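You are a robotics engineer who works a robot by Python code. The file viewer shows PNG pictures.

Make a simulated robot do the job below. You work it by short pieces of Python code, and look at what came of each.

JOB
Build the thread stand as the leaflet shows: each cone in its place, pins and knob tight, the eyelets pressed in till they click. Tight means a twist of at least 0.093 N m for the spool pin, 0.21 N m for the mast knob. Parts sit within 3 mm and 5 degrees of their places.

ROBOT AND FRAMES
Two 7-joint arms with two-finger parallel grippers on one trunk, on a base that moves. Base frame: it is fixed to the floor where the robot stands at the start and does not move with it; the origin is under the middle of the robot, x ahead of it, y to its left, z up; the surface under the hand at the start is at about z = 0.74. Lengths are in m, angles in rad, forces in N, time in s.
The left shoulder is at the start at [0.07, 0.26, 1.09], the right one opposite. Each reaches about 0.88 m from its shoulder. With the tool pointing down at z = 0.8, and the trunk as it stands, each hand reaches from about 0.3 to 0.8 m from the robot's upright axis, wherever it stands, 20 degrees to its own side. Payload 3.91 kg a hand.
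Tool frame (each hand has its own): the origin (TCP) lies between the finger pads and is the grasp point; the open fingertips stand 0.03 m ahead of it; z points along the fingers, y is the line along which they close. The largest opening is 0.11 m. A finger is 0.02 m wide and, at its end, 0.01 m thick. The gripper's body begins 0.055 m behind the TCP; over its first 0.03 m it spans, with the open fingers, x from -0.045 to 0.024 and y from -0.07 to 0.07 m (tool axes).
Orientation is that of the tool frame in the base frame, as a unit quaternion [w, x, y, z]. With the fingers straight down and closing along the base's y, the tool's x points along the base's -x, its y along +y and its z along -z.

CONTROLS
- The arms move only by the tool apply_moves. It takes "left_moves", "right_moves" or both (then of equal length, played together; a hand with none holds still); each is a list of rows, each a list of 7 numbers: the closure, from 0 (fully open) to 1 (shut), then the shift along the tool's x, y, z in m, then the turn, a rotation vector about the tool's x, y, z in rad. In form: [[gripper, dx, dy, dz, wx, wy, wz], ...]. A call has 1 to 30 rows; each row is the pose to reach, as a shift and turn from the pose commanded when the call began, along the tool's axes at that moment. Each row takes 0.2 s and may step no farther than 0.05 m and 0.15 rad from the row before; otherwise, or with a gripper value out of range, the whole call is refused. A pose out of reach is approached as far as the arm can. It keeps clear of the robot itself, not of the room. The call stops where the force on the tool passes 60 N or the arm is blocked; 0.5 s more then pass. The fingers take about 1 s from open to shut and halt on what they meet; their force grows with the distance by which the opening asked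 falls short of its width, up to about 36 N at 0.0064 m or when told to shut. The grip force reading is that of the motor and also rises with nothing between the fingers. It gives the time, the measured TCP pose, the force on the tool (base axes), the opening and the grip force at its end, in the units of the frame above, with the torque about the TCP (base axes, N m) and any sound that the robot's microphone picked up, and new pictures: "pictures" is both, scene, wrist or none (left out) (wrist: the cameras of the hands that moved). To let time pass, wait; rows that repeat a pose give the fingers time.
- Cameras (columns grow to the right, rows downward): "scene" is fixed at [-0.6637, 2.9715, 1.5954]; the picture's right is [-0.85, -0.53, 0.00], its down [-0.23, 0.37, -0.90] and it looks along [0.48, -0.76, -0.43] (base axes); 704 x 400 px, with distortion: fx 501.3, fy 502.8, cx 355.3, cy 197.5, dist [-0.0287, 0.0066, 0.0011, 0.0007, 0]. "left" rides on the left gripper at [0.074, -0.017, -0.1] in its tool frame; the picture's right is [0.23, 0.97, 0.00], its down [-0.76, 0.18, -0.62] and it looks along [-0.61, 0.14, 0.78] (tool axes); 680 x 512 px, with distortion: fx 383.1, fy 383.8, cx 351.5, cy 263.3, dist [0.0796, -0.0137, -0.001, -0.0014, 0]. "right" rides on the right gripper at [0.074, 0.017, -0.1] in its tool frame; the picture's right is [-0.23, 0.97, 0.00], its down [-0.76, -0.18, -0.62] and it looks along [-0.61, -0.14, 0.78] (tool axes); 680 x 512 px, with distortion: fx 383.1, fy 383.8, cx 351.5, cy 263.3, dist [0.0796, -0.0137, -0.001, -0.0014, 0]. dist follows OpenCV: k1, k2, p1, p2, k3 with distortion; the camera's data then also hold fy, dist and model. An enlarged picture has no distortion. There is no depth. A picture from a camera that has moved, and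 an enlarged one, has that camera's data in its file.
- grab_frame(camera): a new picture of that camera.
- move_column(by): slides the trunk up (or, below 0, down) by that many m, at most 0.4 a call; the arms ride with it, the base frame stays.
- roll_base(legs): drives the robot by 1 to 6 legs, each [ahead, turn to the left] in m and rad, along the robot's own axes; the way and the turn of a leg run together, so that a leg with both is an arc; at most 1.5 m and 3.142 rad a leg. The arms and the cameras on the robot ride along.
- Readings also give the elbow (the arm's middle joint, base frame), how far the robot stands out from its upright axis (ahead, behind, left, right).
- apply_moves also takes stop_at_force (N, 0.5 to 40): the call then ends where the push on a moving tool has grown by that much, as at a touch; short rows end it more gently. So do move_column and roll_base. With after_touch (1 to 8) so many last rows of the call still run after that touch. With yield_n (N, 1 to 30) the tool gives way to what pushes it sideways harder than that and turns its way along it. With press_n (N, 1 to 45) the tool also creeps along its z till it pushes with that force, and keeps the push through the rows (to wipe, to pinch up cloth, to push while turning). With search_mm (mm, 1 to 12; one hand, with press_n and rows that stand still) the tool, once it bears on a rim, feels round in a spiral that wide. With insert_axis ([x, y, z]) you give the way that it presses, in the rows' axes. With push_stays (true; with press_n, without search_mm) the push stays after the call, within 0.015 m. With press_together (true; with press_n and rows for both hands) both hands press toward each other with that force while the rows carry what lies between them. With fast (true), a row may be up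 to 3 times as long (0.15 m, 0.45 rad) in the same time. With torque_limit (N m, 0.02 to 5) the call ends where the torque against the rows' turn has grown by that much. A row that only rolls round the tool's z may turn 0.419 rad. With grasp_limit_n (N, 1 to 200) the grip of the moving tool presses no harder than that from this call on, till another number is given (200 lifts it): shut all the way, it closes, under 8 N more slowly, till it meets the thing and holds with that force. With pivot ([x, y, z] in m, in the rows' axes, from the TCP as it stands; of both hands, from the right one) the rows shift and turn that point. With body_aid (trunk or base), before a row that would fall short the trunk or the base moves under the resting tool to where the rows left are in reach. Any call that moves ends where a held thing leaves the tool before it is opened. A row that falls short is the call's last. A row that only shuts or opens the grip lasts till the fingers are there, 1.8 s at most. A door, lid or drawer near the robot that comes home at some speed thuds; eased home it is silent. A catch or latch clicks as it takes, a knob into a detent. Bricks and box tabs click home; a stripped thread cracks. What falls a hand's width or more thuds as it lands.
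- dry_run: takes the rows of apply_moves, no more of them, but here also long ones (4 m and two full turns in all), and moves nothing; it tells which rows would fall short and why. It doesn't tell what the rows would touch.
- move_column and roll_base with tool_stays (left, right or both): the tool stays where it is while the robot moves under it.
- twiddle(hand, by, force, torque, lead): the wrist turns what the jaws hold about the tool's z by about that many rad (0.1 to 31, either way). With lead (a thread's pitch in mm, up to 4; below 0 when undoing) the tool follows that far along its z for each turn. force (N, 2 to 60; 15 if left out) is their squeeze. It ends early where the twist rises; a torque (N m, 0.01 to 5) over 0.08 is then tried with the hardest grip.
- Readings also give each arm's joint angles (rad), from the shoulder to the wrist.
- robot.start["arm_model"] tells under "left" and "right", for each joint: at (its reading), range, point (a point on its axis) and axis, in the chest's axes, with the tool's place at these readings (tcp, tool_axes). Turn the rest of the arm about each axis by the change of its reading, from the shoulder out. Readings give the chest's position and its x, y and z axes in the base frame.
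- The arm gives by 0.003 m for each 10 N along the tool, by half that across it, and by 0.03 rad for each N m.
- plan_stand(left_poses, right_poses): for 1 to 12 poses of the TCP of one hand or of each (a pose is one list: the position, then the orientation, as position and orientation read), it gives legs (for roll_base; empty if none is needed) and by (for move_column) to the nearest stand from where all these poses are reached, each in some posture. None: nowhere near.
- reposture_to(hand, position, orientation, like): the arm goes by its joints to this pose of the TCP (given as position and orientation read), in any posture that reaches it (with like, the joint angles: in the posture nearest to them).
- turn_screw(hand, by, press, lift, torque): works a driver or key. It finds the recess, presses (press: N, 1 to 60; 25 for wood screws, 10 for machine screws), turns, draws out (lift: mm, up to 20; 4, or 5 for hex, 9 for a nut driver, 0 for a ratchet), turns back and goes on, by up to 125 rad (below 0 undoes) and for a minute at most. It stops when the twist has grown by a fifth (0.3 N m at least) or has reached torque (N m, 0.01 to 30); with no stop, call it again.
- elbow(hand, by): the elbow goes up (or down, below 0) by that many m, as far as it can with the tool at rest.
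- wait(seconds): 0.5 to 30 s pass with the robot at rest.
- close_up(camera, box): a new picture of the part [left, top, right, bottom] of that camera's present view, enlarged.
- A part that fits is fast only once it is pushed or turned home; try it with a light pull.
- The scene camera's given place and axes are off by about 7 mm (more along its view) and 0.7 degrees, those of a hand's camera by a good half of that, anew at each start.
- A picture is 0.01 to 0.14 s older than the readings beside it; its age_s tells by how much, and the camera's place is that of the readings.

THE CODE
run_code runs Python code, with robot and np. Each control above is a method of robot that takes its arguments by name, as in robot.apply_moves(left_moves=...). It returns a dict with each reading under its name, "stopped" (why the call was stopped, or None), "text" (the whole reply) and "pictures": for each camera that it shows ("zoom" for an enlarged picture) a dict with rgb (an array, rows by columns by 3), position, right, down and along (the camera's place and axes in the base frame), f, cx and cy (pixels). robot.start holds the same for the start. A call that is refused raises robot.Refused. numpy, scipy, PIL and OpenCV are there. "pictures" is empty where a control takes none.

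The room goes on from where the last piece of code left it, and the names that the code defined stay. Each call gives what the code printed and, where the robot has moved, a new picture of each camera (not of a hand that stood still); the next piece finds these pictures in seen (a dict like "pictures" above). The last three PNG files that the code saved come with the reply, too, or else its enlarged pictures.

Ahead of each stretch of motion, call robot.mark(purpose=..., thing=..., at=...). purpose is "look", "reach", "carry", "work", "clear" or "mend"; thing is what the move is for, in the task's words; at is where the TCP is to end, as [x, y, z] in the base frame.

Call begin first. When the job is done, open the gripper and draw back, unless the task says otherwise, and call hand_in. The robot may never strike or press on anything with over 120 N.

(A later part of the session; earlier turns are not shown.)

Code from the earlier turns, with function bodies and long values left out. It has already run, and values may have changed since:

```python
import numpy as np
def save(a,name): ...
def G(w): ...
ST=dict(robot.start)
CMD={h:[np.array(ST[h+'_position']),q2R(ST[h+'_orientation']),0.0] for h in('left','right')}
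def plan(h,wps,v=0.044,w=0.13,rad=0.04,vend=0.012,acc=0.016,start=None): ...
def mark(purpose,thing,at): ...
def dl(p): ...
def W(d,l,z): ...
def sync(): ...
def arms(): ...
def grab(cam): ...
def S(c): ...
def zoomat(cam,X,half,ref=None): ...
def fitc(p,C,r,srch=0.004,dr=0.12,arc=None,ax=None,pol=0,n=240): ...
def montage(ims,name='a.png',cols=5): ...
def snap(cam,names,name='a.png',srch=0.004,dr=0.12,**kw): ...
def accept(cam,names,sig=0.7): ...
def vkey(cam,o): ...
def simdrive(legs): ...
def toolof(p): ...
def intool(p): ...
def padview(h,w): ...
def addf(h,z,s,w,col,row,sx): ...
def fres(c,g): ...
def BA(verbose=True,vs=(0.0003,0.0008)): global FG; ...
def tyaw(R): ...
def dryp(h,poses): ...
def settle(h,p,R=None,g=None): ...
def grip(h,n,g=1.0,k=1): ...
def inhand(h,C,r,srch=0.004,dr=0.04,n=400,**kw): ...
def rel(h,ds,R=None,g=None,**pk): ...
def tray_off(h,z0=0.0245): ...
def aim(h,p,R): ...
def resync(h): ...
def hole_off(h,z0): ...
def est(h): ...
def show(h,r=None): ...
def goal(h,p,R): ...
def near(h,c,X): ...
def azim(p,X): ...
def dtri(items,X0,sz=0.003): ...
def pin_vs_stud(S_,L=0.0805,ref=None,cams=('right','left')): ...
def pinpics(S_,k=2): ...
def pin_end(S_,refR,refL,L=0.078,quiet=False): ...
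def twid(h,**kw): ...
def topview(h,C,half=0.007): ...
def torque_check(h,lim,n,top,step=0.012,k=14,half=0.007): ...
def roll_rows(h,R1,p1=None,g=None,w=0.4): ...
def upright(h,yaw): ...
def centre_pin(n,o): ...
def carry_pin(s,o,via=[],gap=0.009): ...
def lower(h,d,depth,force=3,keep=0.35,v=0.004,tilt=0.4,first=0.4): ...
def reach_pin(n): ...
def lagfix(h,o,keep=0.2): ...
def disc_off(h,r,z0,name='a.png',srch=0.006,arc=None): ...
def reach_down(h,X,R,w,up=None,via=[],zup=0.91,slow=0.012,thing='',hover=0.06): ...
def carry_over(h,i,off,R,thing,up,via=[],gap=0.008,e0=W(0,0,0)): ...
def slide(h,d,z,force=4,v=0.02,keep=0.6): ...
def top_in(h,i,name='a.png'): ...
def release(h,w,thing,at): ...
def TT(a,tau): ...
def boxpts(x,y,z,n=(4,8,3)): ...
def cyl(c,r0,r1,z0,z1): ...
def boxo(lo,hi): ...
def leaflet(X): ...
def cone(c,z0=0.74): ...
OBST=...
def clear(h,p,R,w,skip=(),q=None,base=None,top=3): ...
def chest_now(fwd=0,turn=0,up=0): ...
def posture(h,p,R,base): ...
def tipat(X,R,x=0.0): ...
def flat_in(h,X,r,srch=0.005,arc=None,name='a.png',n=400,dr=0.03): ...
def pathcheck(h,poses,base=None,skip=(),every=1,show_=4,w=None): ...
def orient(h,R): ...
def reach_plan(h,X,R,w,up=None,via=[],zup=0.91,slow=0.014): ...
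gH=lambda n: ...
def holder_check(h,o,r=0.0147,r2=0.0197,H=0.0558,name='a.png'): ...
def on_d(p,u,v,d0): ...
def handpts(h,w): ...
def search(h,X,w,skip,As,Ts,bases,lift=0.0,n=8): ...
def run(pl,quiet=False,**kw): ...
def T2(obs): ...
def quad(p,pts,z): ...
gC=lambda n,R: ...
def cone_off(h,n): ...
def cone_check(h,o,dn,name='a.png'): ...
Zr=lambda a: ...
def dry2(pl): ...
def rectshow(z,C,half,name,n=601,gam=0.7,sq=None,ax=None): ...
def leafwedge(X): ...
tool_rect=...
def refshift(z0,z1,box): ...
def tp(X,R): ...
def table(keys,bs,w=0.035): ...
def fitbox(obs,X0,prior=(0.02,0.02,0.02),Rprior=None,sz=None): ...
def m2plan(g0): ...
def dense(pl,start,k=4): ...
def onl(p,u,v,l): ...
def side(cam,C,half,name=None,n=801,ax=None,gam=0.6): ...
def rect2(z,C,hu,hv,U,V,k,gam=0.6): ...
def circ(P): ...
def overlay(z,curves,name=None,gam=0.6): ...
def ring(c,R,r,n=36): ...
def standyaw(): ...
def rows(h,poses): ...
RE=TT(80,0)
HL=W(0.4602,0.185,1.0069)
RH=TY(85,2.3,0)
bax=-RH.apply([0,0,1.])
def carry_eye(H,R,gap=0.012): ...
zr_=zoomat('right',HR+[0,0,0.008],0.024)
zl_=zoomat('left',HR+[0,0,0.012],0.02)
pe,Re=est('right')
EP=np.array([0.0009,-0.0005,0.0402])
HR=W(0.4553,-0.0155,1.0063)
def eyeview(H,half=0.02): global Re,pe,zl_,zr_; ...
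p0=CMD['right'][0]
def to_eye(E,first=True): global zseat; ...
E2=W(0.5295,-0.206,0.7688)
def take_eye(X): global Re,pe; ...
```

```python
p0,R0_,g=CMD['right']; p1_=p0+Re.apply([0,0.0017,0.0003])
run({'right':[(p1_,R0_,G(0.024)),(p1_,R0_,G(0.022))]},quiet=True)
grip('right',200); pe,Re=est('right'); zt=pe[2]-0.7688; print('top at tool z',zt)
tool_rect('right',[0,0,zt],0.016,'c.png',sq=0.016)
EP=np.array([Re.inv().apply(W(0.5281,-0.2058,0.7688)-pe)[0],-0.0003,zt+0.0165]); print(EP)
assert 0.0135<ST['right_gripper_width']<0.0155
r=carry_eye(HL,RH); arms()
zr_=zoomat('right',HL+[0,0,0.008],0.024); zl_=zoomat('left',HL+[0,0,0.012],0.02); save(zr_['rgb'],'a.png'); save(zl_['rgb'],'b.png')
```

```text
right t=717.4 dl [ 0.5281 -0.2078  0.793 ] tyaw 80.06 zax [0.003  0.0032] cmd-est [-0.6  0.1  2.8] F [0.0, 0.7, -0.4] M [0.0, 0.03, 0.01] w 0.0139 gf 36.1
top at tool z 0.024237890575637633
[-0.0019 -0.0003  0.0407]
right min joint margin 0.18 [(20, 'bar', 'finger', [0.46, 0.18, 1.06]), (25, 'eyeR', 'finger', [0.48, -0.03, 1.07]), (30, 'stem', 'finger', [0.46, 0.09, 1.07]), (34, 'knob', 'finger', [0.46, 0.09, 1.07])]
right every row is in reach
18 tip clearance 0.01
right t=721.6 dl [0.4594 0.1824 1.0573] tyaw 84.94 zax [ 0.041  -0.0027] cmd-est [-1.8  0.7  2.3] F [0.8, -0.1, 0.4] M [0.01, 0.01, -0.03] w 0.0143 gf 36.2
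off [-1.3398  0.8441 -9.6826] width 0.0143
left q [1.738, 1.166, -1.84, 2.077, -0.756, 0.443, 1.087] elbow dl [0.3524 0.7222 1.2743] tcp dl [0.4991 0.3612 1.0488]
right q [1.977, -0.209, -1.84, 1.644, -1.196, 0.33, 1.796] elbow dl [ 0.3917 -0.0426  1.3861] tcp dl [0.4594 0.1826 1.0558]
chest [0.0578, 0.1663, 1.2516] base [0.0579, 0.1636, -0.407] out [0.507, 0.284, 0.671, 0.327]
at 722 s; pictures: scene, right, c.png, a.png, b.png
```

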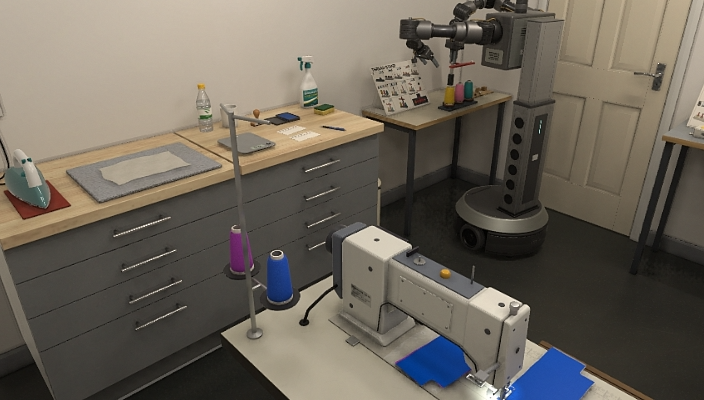

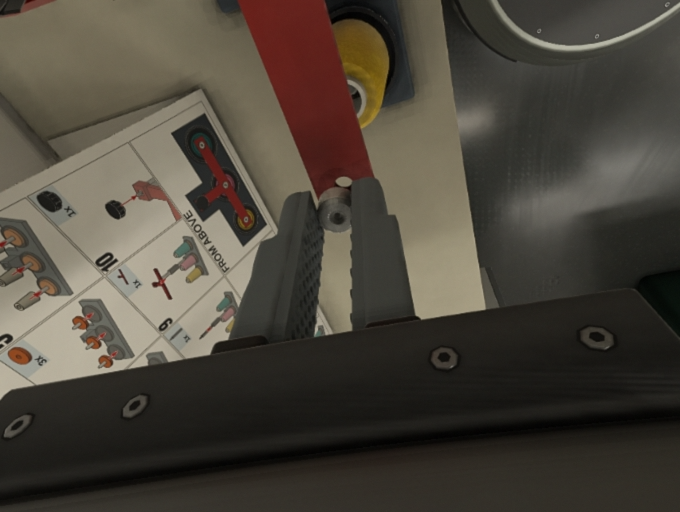

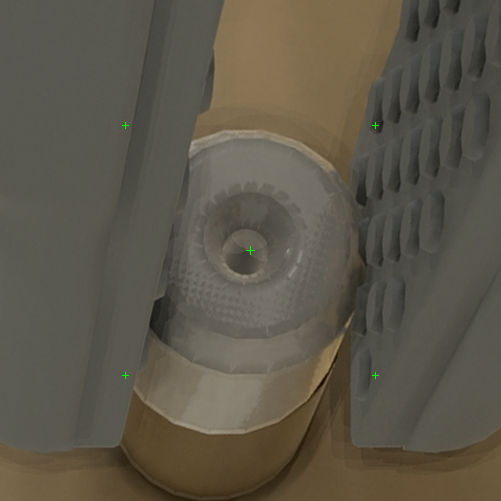

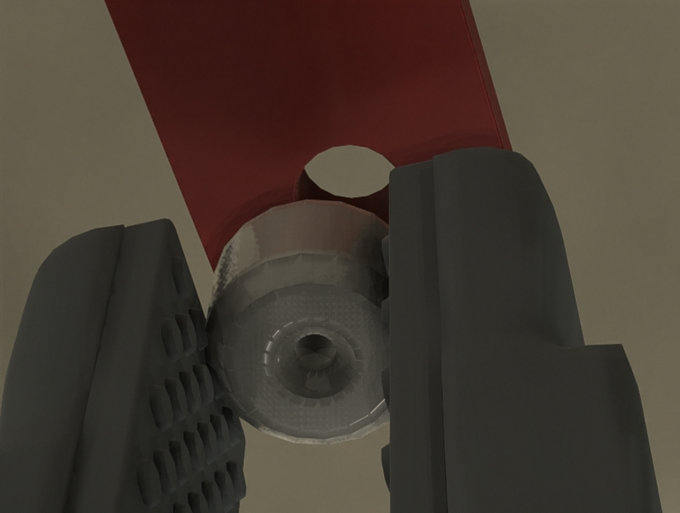

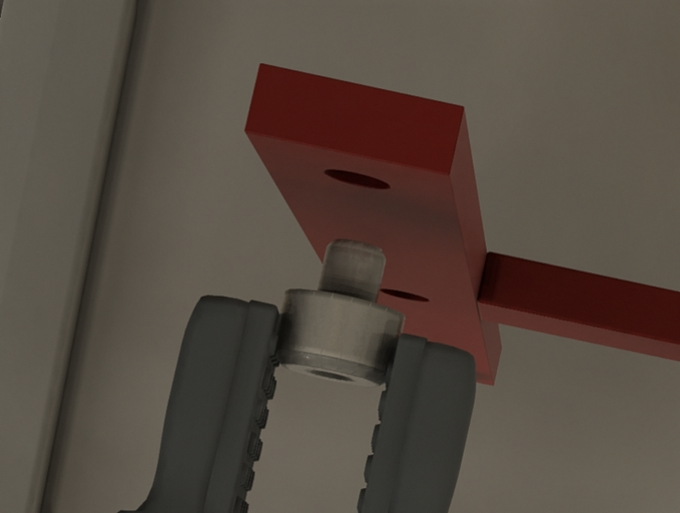

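```python
def eyemeas(hr,hl,er,el,tipl):
    global EP,pe,Re
    Hh,e=T2([(zr_,*hr),(zl_,*hl)]); print('hole',Hh,e)
    Et,e=T2([(zr_,*er),(zl_,*el)]); print('eyelet top',Et,e)
    pe,Re=est('right'); t=Re.inv().apply(W(*Et)-pe); print('in tool',t,'was',EP-[0,0,0.0165])
    print('left cam: tip',onl(zl_,*tipl,Et[1]),'hole',onl(zl_,*hl,Hh[1]))
    EP=t+[0,0,0.0165]; print('tip',dl(pe+Re.apply(EP)))
    cur=[(ring(pe+Re.apply(t),Re,0.0032,24),(0,255,0)),(ring(pe+Re.apply(t+[0,0,0.009]),Re,0.008),(0,255,255)),(ring(pe+Re.apply(EP),Re,0.004,16),(255,255,0)),(ring(W(*Hh),RH,0.00445,24),(255,0,255))]
    overlay(zr_,cur,'a.png'); overlay(zl_,cur,'b.png'); return W(*Hh)
HL=eyemeas((349,191),(357,179.5),(314,359),(331,374),(356,248))
```

```text
hole [0.46  0.183 1.008] [0.0006, 0.0006]
eyelet top [0.4611 0.1827 1.0336] [0.0007, 0.0007]
in tool [-0.0004 -0.0007  0.0237] was [-0.0019 -0.0003  0.0242]
left cam: tip [0.4621 0.1827 1.017 ] hole [0.4606 0.183  1.0081]
tip [0.4618 0.1827 1.0171]
at 722 s; pictures: a.png, b.png
```

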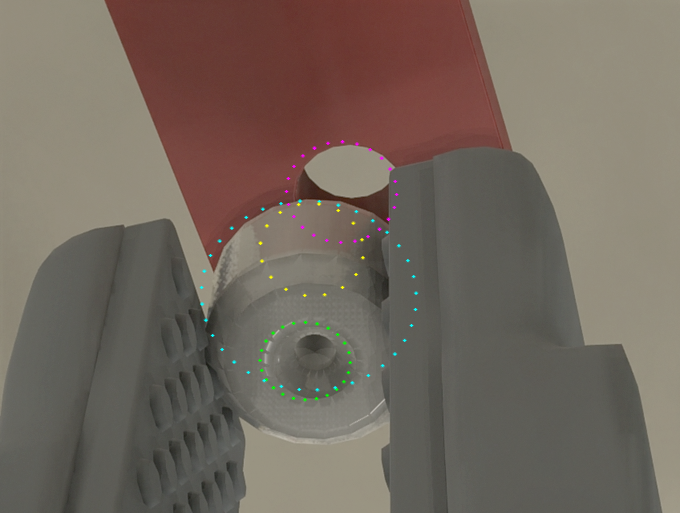

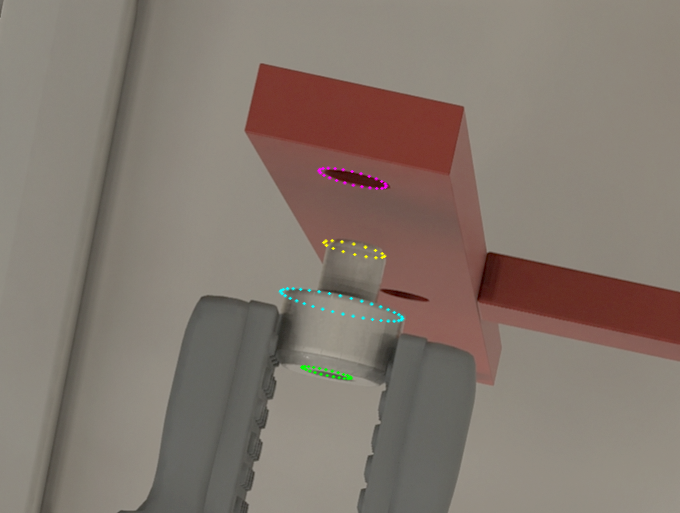

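```python
HL=W(0.4602,0.1832,1.008)
off=HL+0.002*bax-(pe+Re.apply(EP)); print(dl(off)*1000)
r=lower('right',off,-off[2],force=3,keep=0.7,v=0.004,tilt=0)
eyeview(HL)
```

```text
[-1.6663  0.5296 -7.1493]
right t=722.4 dl [0.4585 0.184  1.0503] tyaw 84.97 zax [ 0.041  -0.0031] cmd-est [-2.  -0.5  2.2] F [-0.3, 0.6, 0.0] M [0.01, 0.01, -0.02] w 0.0143 gf 36.0
went [-0.9  1.6 -7. ]
off [-0.6755 -1.0076 -2.1385]
at 722 s; pictures: scene, right, a.png, b.png
```

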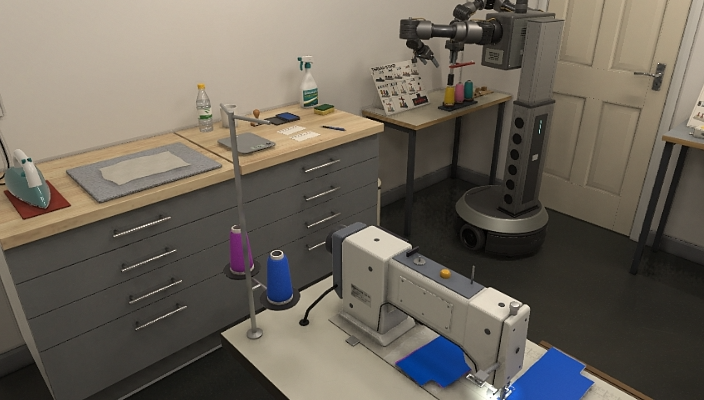

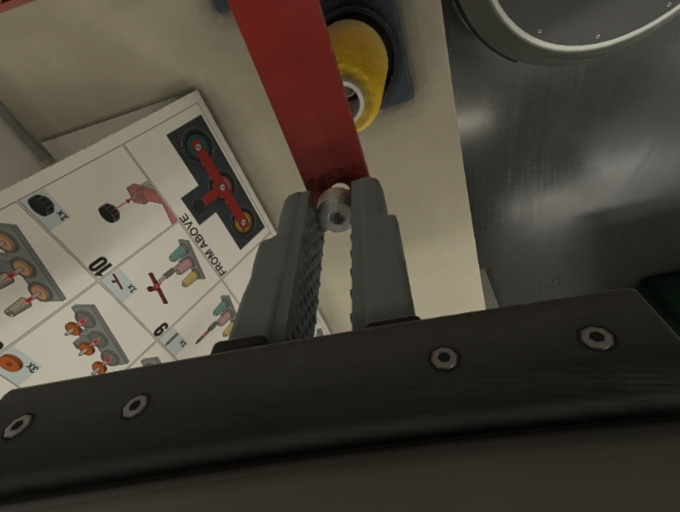

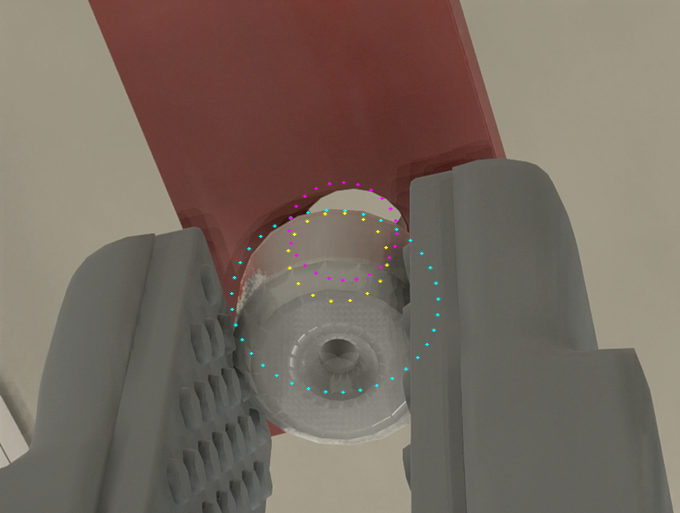

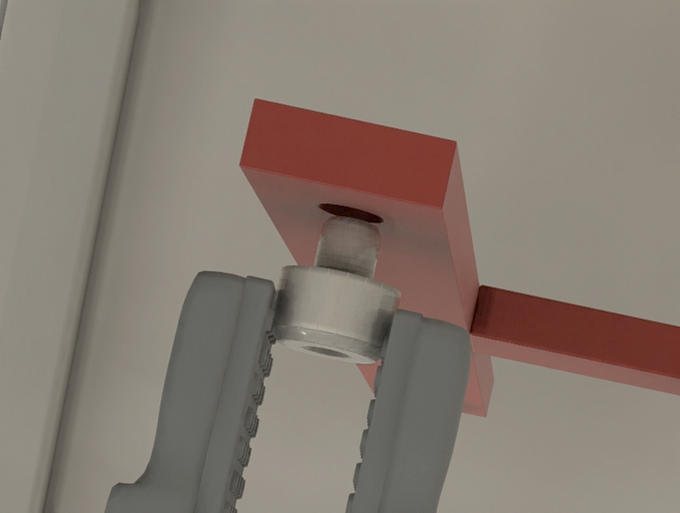

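```python
p0=CMD['right'][0]; dd=W(-0.0006,-0.0005,0)
r=run({'right':plan('right',[(p0+dd-0.001*bax,),(p0+dd-0.011*bax,)],v=0.002,rad=0.0005,vend=0.002)},stop_at_force=3)
eyeview(HL)
```

```text
right t=723.9 dl [0.4584 0.1837 1.0397] tyaw 85.00 zax [ 0.041 -0.001] cmd-est [-2.  -0.7  1.8] F [-0.4, 1.4, 0.4] M [0.03, -0.01, 0.0] w 0.0143 gf 36.0
off [-0.5563 -0.7713  8.4677]
at 724 s; pictures: scene, right, a.png, b.png
```

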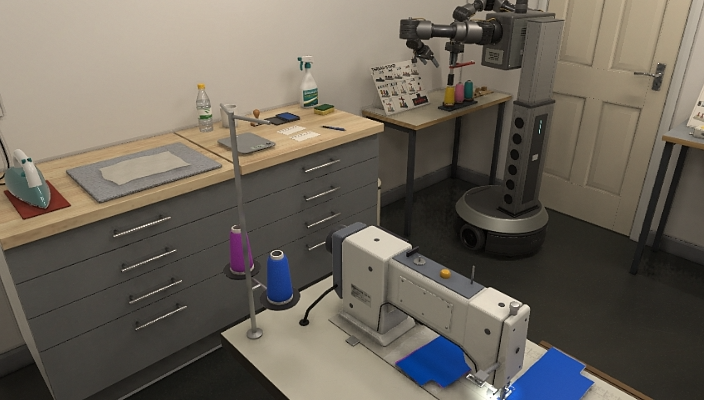

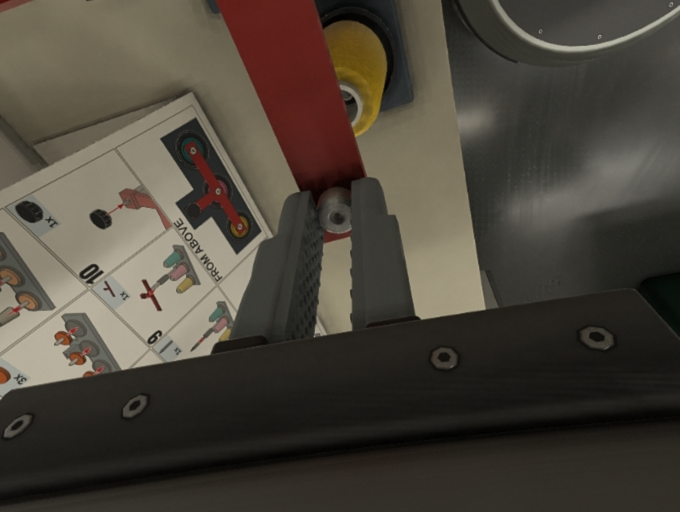

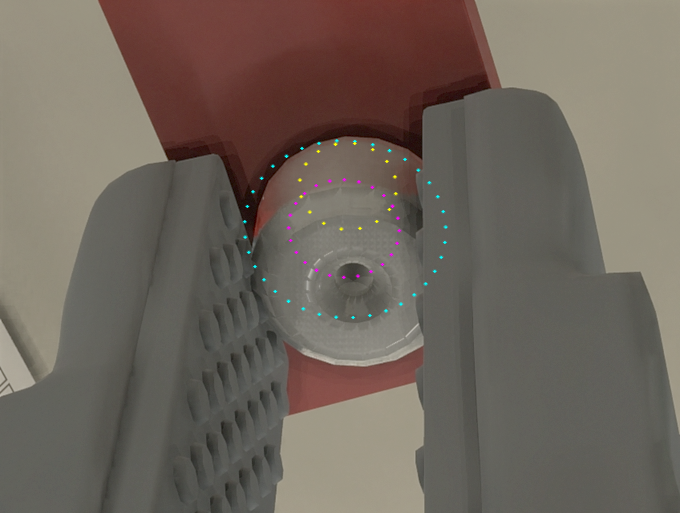

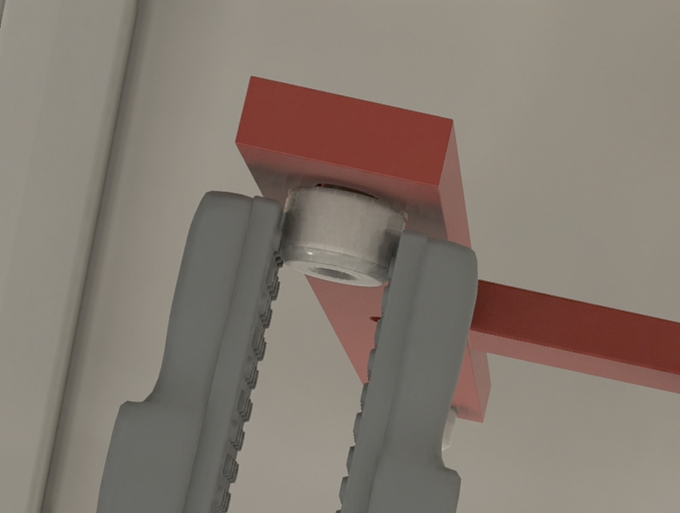

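```python
pstart=CMD['right'][0].copy(); mark('work','eyelet',pstart-0.006*bax)
r=run({'right':plan('right',[(pstart-0.004*bax+W(0,0.004,0),),(pstart-0.014*bax+W(0,0.005,0),)],v=0.002,rad=0.002,vend=0.002)},stop_at_force=16)
eyeview(HL)
```

```text
right t=726.0 dl [0.4586 0.1905 1.0314] tyaw 85.05 zax [0.0422 0.001 ] cmd-est [-1.7 -2.5 -3.9] F [-2.9, 5.3, 11.2] M [0.07, 0.02, -0.01] w 0.0143 gf 35.9
    heard: snap
off [-0.8367 -7.6778 16.769 ]
at 726 s; pictures: scene, right, a.png, b.png
```

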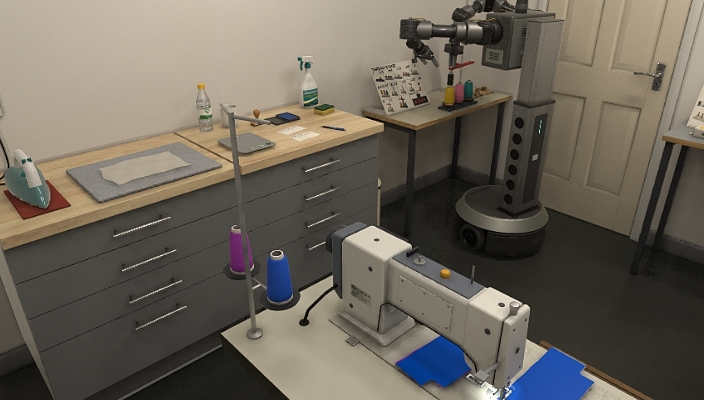

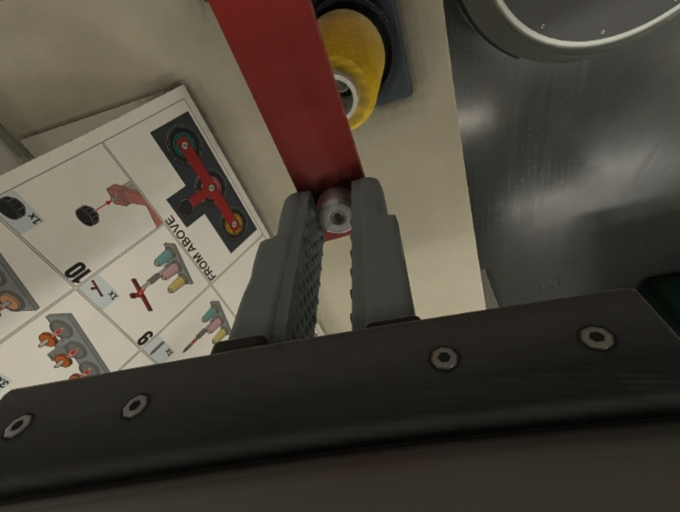

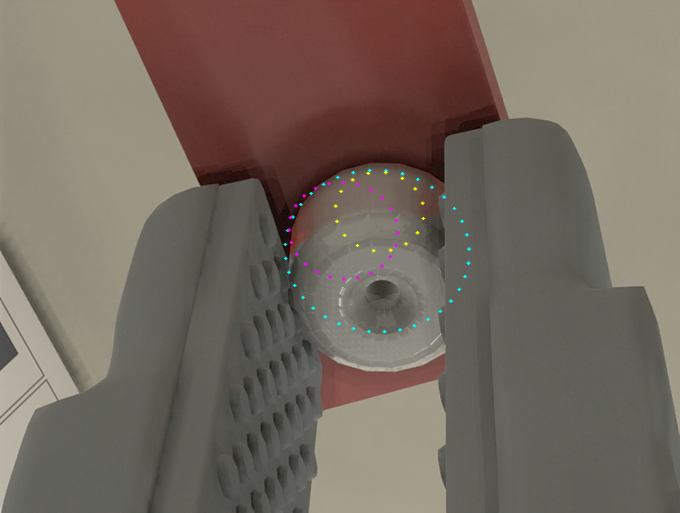

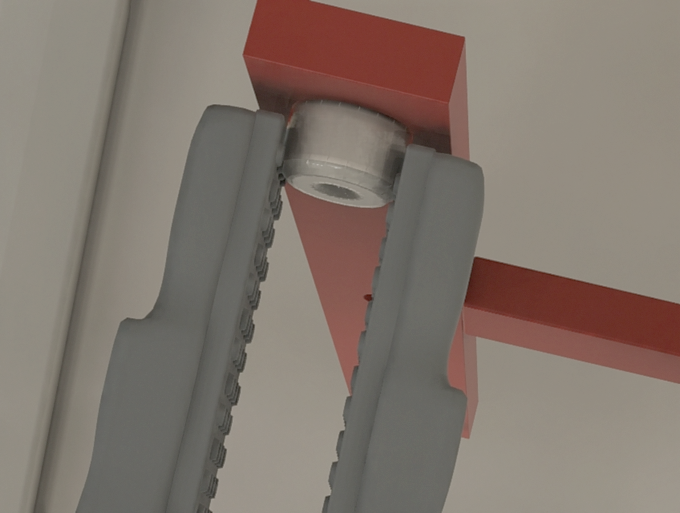

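```python
r=run({'right':plan('right',[(pstart+W(0,-0.0005,0.0005),)],v=0.004,vend=0.003)})
eyeview(HL)
```

```text
right t=727.1 dl [0.4592 0.1824 1.0404] tyaw 84.96 zax [ 0.0401 -0.0008] cmd-est [-2.9  0.1  1.6] F [-0.3, -0.4, 0.1] M [0.09, 0.07, -0.01] w 0.0143 gf 36.4
off [-1.3311  0.4866  7.7552]
at 727 s; pictures: scene, right, a.png, b.png
```

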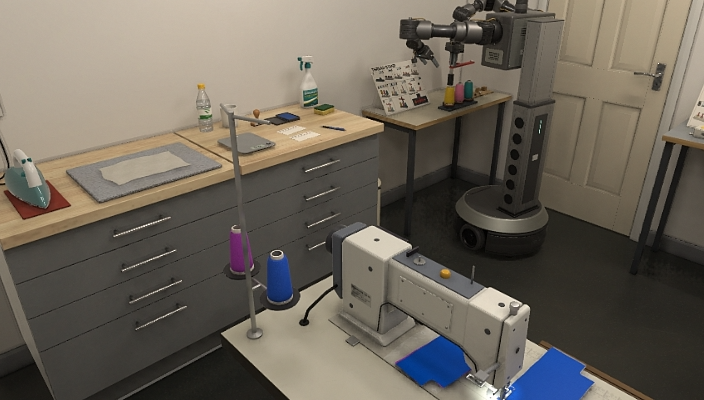

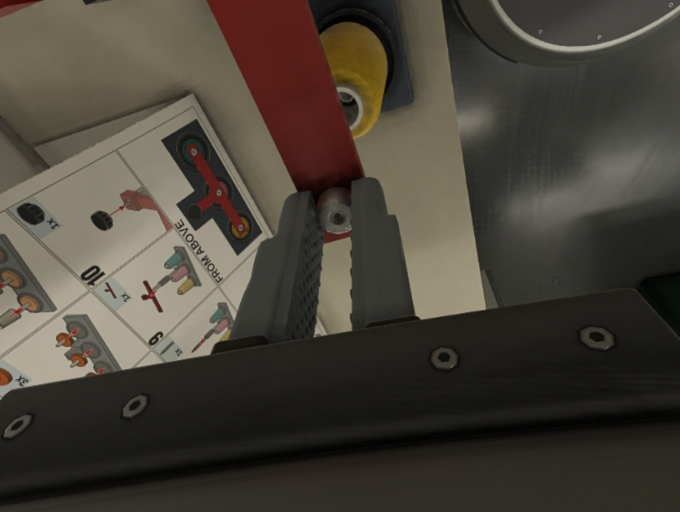

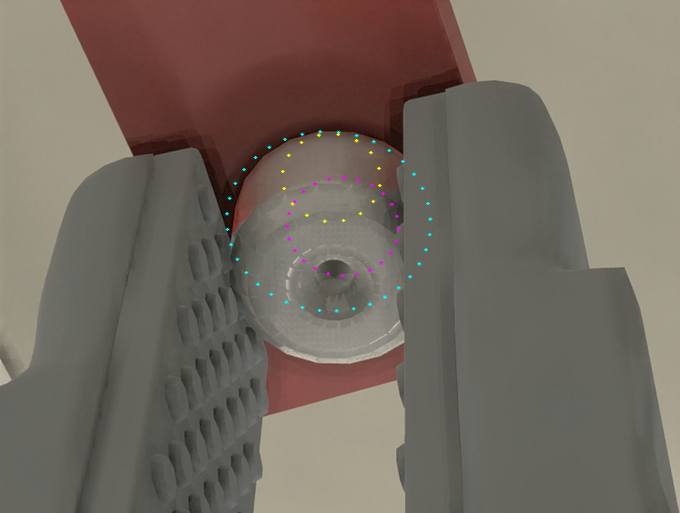

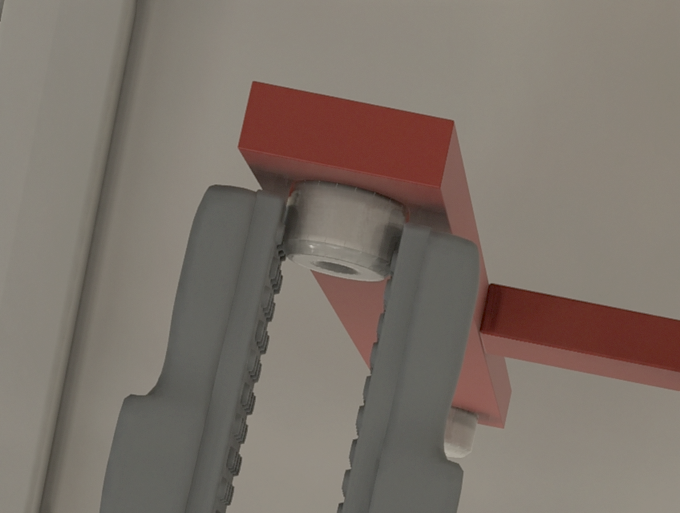

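```python
OBST['eyeL']=cyl((0.461,0.183),0.008,0.008,1.0,1.017)
E3=W(0.5278,-0.2605,0.7688)
p0,R0_,g=CMD['right']; PE=E3+[0,0,0.0232]; tg=PE+W(-0.0005,-0.0015,0.003)
pl=plan('right',[(p0+[0,0,0.032],None,G(0.028)),(W(0.47,-0.04,1.075),),(W(0.52,-0.17,0.97),),(tg+W(0,0.008,0.06),orient('right',RE)),(tg+[0,0,0.011],)],rad=0.05,start=(p0,R0_,G(0.028)))
c=pathcheck('right',pl[2:],skip=('table',)); ok=dryp('right',pl)
print(min(clear('right',p,R,0.028,('table',),top=1)[0] for p,R,g in dense(pl,(p0,R0_,G(0.028)),3)[4:]))
assert ok and c>15
release('right',0.028,'eyelet',p0+[0,0,0.03])
zseat=zoomat('left',HL,0.02)
mark('reach','eyelet',PE); r=run({'right':pl}); arms()
z=zoomat('right',E3,0.016); rectshow(z,E3,0.016,'a.png',sq=0.016); save(zseat['rgb'],'b.png')
```

```text
right min joint margin 0.35 [(22, 'bar', 'finger', [0.48, -0.05, 1.06]), (23, 'eyeR', 'finger', [0.48, -0.05, 1.06]), (28, 'knob', 'finger', [0.46, 0.07, 1.07]), (30, 'rwall', 'elbow', [0.53, -0.25, 0.86])]
right every row is in reach
(19, 'eyeR', 'finger')
right t=731.8 dl [ 0.5272 -0.2614  0.8029] tyaw 80.14 zax [0.0019 0.0024] cmd-est [ 0.1 -0.6  3.1] F [-1.2, -0.9, -0.3] M [-0.01, -0.01, 0.0] w 0.0283 gf 0.0
left q [1.693, 1.168, -1.806, 2.07, -0.764, 0.431, 1.072] elbow dl [0.356  0.7216 1.2747] tcp dl [0.4993 0.3606 1.048 ]
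right q [1.475, 0.543, -2.194, 1.246, -0.901, 0.12, 0.784] elbow dl [ 0.3438 -0.32    1.2086] tcp dl [ 0.5277 -0.2612  0.801 ]
chest [0.0566, 0.1643, 1.2589] base [0.0579, 0.1636, -0.407] out [0.631, 0.284, 0.67, 0.517]
at 732 s; pictures: scene, right, a.png, b.png
```

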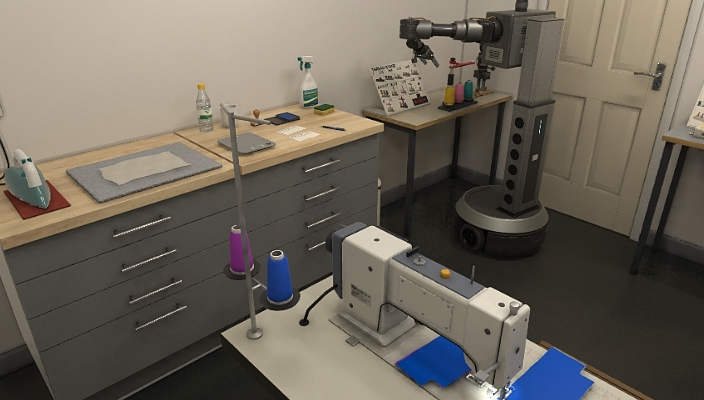

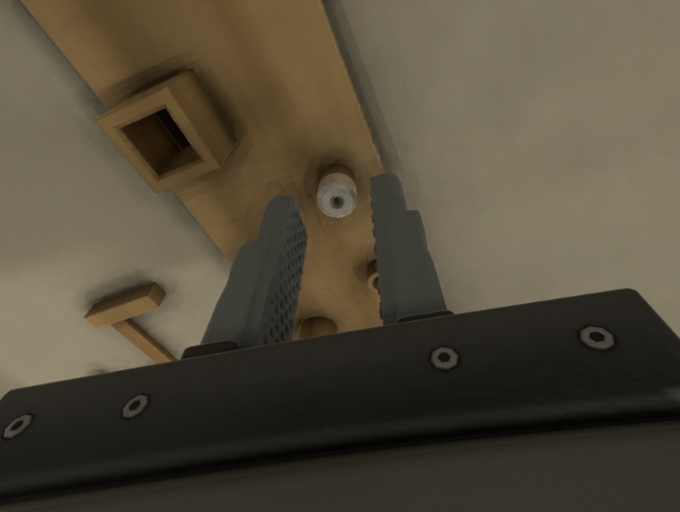

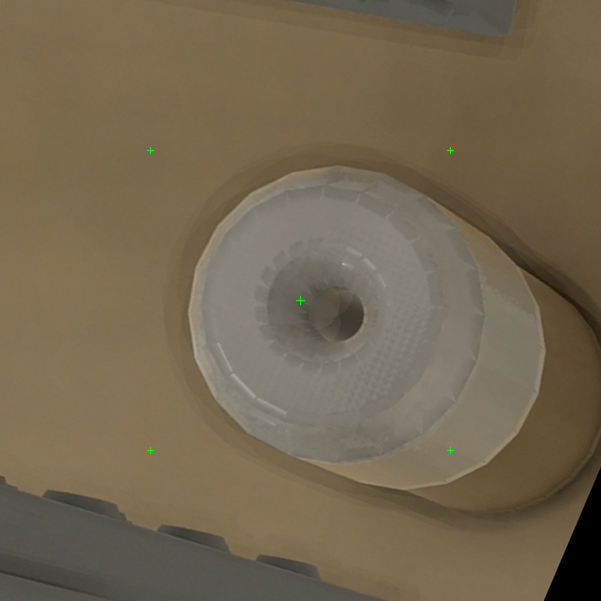

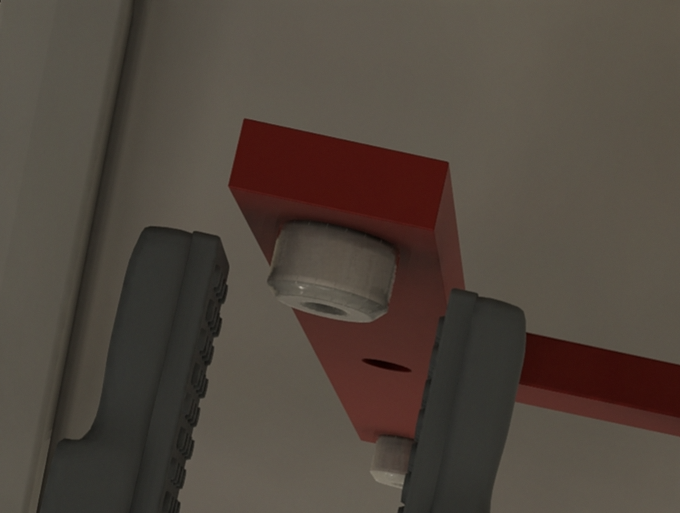

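```python
EP=take_eye(W(0.5275,-0.2617,0.7688)); print(EP)
assert 0.0135<ST['right_gripper_width']<0.0155
HM=W(0.4578,0.083,1.0068)
r=carry_eye(HM,RH); arms()
zr_=zoomat('right',HM+[0,0,0.008],0.024); zl_=zoomat('left',HM+[0,0,0.012],0.02); save(zr_['rgb'],'a.png'); save(zl_['rgb'],'b.png')
```

```text
right t=732.7 dl [ 0.5288 -0.2624  0.7934] tyaw 80.12 zax [0.0022 0.0025] cmd-est [-1.2  0.2  1.6] F [-0.5, 0.1, 0.0] M [0.01, 0.0, 0.01] w 0.0283 gf 0.0
went [ 1.6 -0.9 -9.5]
tool err [ 0.4189 -1.3726 -1.4366]
right t=733.5 dl [ 0.5287 -0.2621  0.7936] tyaw 80.12 zax [0.0019 0.0026] cmd-est [-1.1 -0.   1.5] F [-0.7, 0.0, 1.4] M [-0.01, 0.02, 0.01] w 0.0144 gf 35.4
top at tool z 0.024756633660307892
[-0.0002 -0.0003  0.0413]
right min joint margin 0.35 [(19, 'stem', 'finger', [0.46, 0.08, 1.06]), (20, 'bar', 'finger', [0.46, 0.08, 1.06]), (25, 'eyeR', 'finger', [0.47, -0.01, 1.07]), (28, 'rwall', 'elbow', [0.52, -0.25, 0.87])]
right every row is in reach
16 tip clearance 0.01
right t=737.2 dl [0.4567 0.0845 1.0588] tyaw 84.67 zax [ 0.0353 -0.0036] cmd-est [-1.4 -1.6  1.2] F [0.0, 0.9, 0.3] M [-0.03, -0.01, 0.0] w 0.0144 gf 36.0
off [ -0.7172  -1.4684 -10.8274] width 0.0144
left q [1.695, 1.168, -1.805, 2.072, -0.764, 0.433, 1.072] elbow dl [0.3571 0.7257 1.273 ] tcp dl [0.4991 0.3608 1.0477]
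right q [1.955, 0.042, -1.85, 1.874, -1.215, 0.253, 1.761] elbow dl [ 0.3932 -0.1343  1.3905] tcp dl [0.4561 0.0858 1.0577]
chest [0.0567, 0.1645, 1.2585] base [0.0579, 0.1636, -0.407] out [0.507, 0.284, 0.67, 0.325]
at 737 s; pictures: scene, right, c.png, a.png, b.png
```

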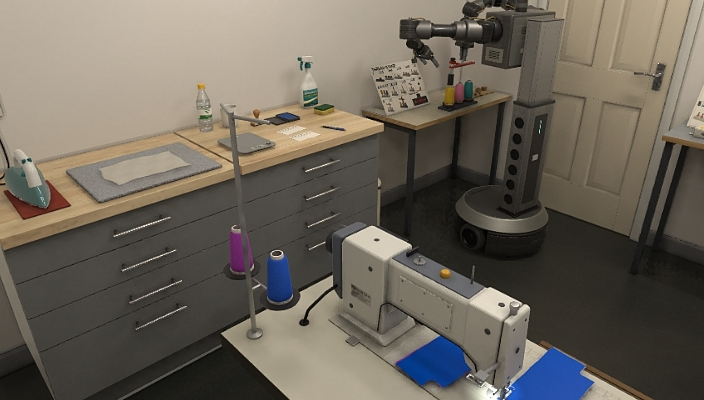

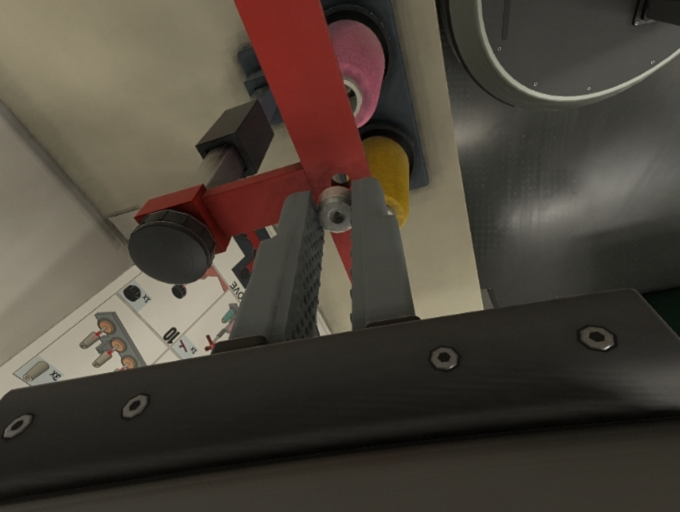

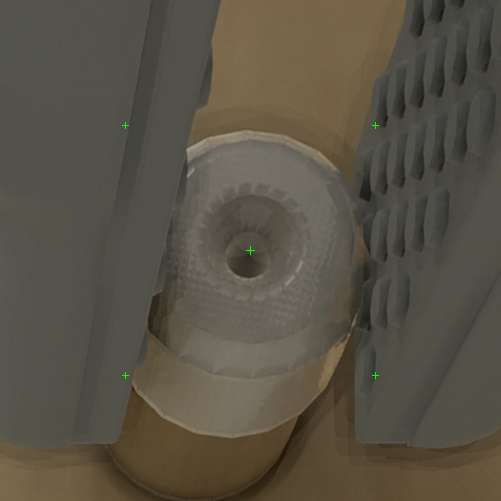

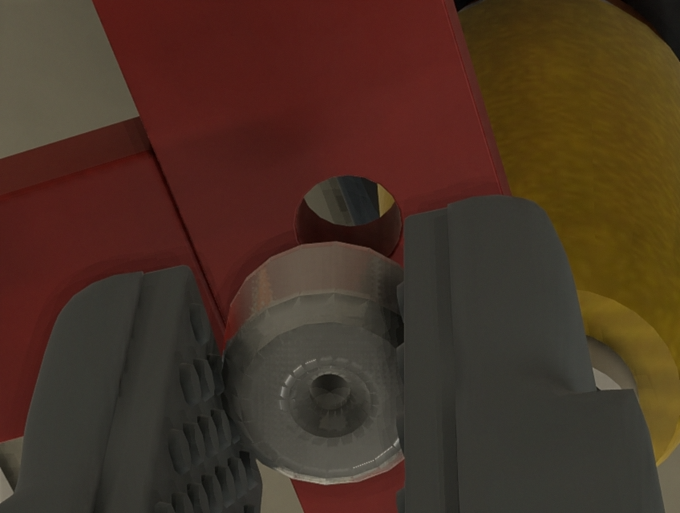

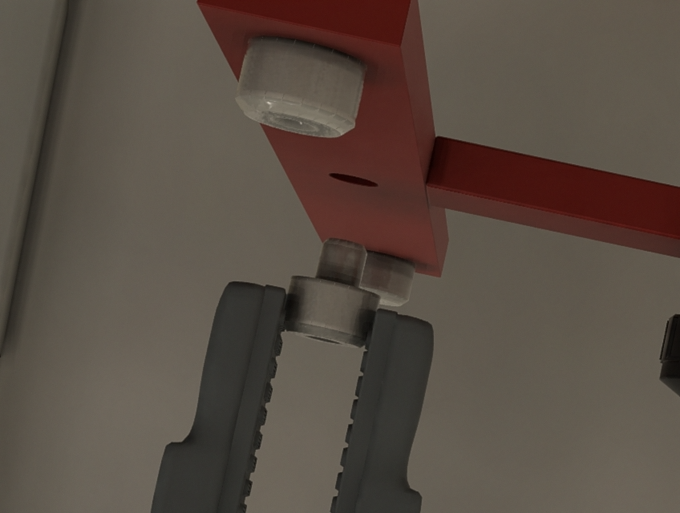

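```python
HM=eyemeas((349,222),(353.5,180),(327,399),(326,339),(345,244))
off=HM+0.002*bax-(pe+Re.apply(EP)); print(dl(off)*1000)
assert np.linalg.norm(off[:2])<0.004
r=lower('right',off,-off[2],force=3,keep=0.7,v=0.004,tilt=0)
eyeview(HM)
```

```text
hole [0.4583 0.085  1.0051] [0.0001, 0.0001]
eyelet top [0.4584 0.085  1.0333] [0.0, 0.0]
in tool [-0.0007 -0.0007  0.0256] was [-0.0002 -0.0003  0.0248]
left cam: tip [0.4587 0.085  1.0164] hole [0.4582 0.085  1.005 ]
tip [0.459  0.085  1.0168]
[-0.77    0.0801 -9.7328]
right t=738.2 dl [0.4556 0.0848 1.0495] tyaw 84.74 zax [ 0.0343 -0.0042] cmd-est [-0.6 -1.4  0.8] F [-0.1, -0.6, -0.4] M [0.01, 0.0, 0.03] w 0.0144 gf 36.0
went [-1.2  0.3 -9.4]
off [ 0.5152 -0.2075 -2.3436]
at 738 s; pictures: scene, right, a.png, b.png
```

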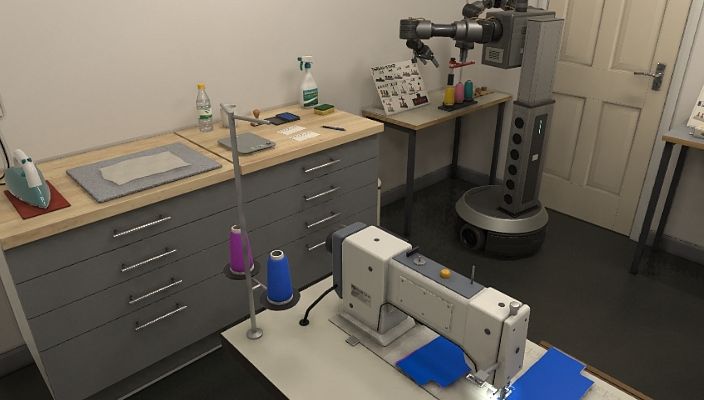

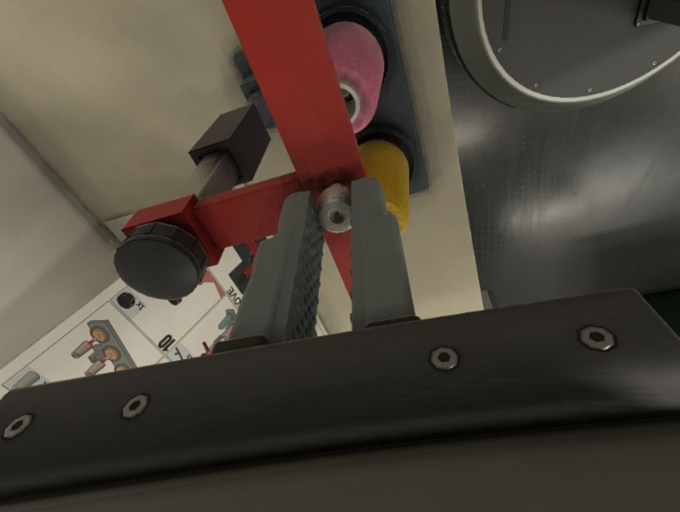

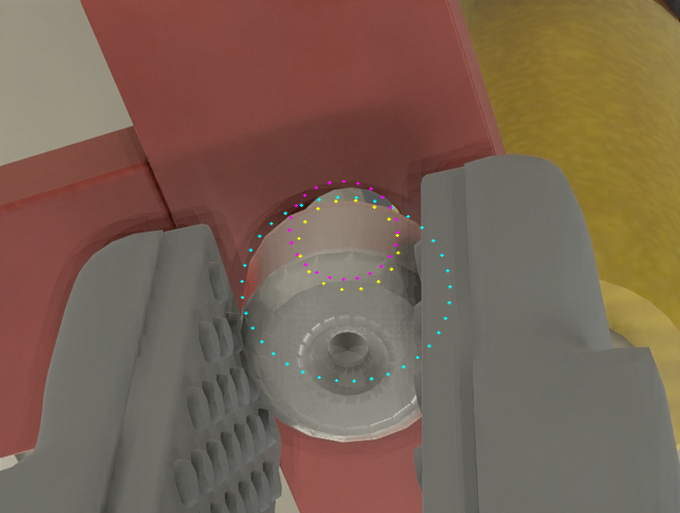

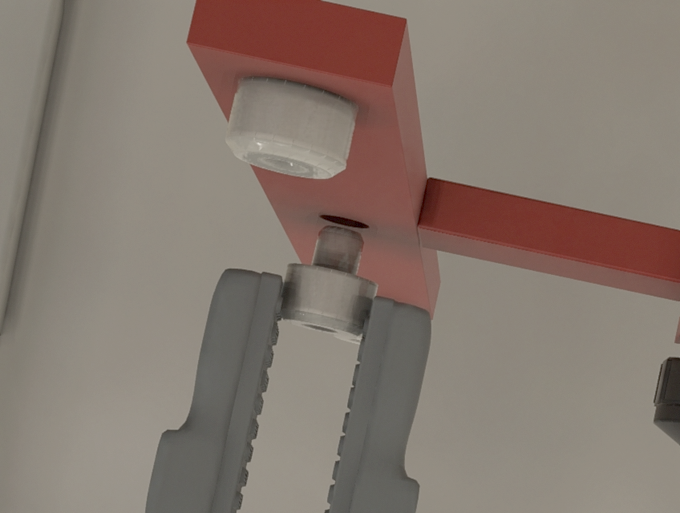

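```python
p0=CMD['right'][0]; dd=W(0.0003,0,0)
r=run({'right':plan('right',[(p0+dd-0.001*bax,),(p0+dd-0.010*bax,)],v=0.002,rad=0.0005,vend=0.002)},stop_at_force=3)
pe,Re=est('right'); depth=(HM-(pe+Re.apply(EP)))[2]; print('depth',depth)
if depth>0.005:
    pstart=CMD['right'][0].copy(); mark('work','eyelet',pstart-0.003*bax)
    r=run({'right':plan('right',[(pstart-0.010*bax,)],v=0.002,vend=0.002)},stop_at_force=15)
eyeview(HM)
```

```text
right t=739.8 dl [0.4566 0.0839 1.0396] tyaw 84.71 zax [ 0.0339 -0.0044] cmd-est [-0.9 -0.4  0.6] F [-0.7, 0.5, 2.3] M [0.0, 0.08, 0.0] w 0.0144 gf 35.8
    heard: snap
depth 0.007470612222717832
right t=741.7 dl [0.4551 0.0841 1.0387] tyaw 84.86 zax [ 0.0367 -0.0009] cmd-est [ 0.7 -0.7  0. ] F [-1.6, 1.4, 4.6] M [0.02, 0.07, 0.01] w 0.0144 gf 36.1
    stopped in row 6 (right hand): the force on the tool changed by as much as was asked; the commanded pose now lies on the row's line, as far along as the tool got
off [0.9182 0.3273 8.4453]
at 742 s; pictures: scene, right, a.png, b.png
```

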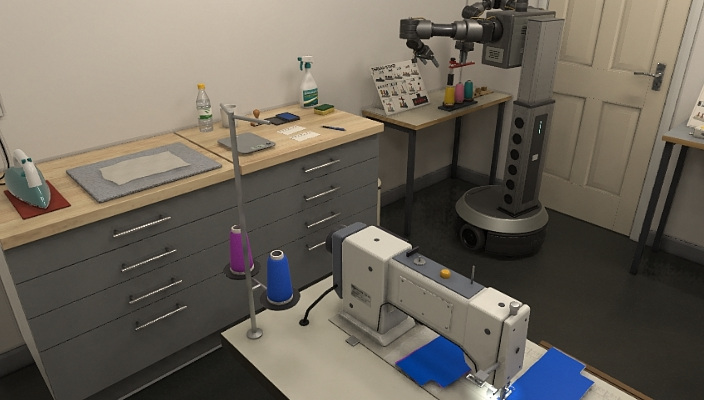

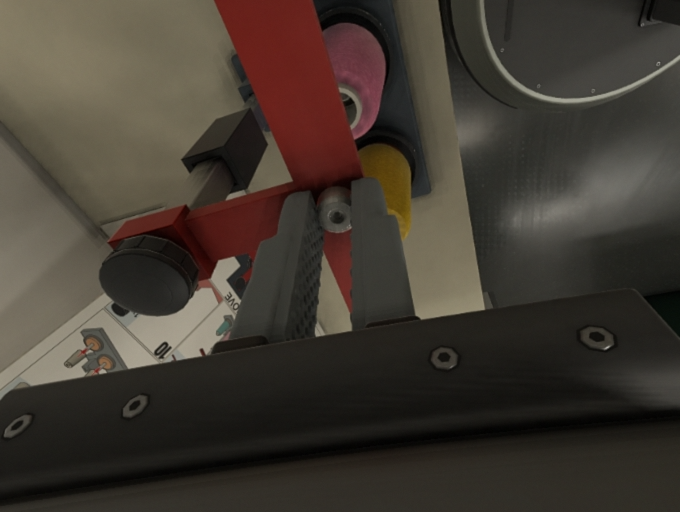

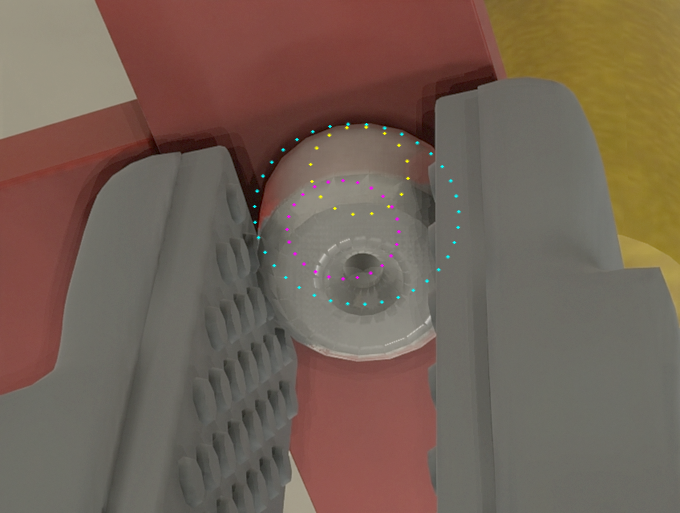

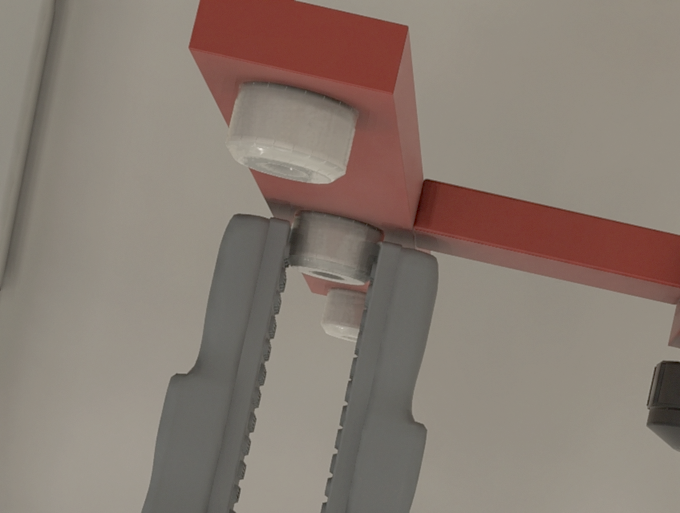

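```python
p0=CMD['right'][0].copy(); zA_=zl_
r=run({'right':plan('right',[(p0+0.0045*bax+W(0.001,0,0),)],v=0.003,vend=0.003)},stop_at_force=8)
eyeview(HM)
```

```text
right t=742.4 dl [0.458  0.0845 1.0393] tyaw 84.76 zax [ 0.0335 -0.0016] cmd-est [-1.4 -1.   3.9] F [-1.1, -0.2, 0.0] M [0.03, 0.14, 0.01] w 0.0144 gf 36.3
off [-1.8472  0.0237  7.8662]
at 742 s; pictures: scene, a.png, b.png
```

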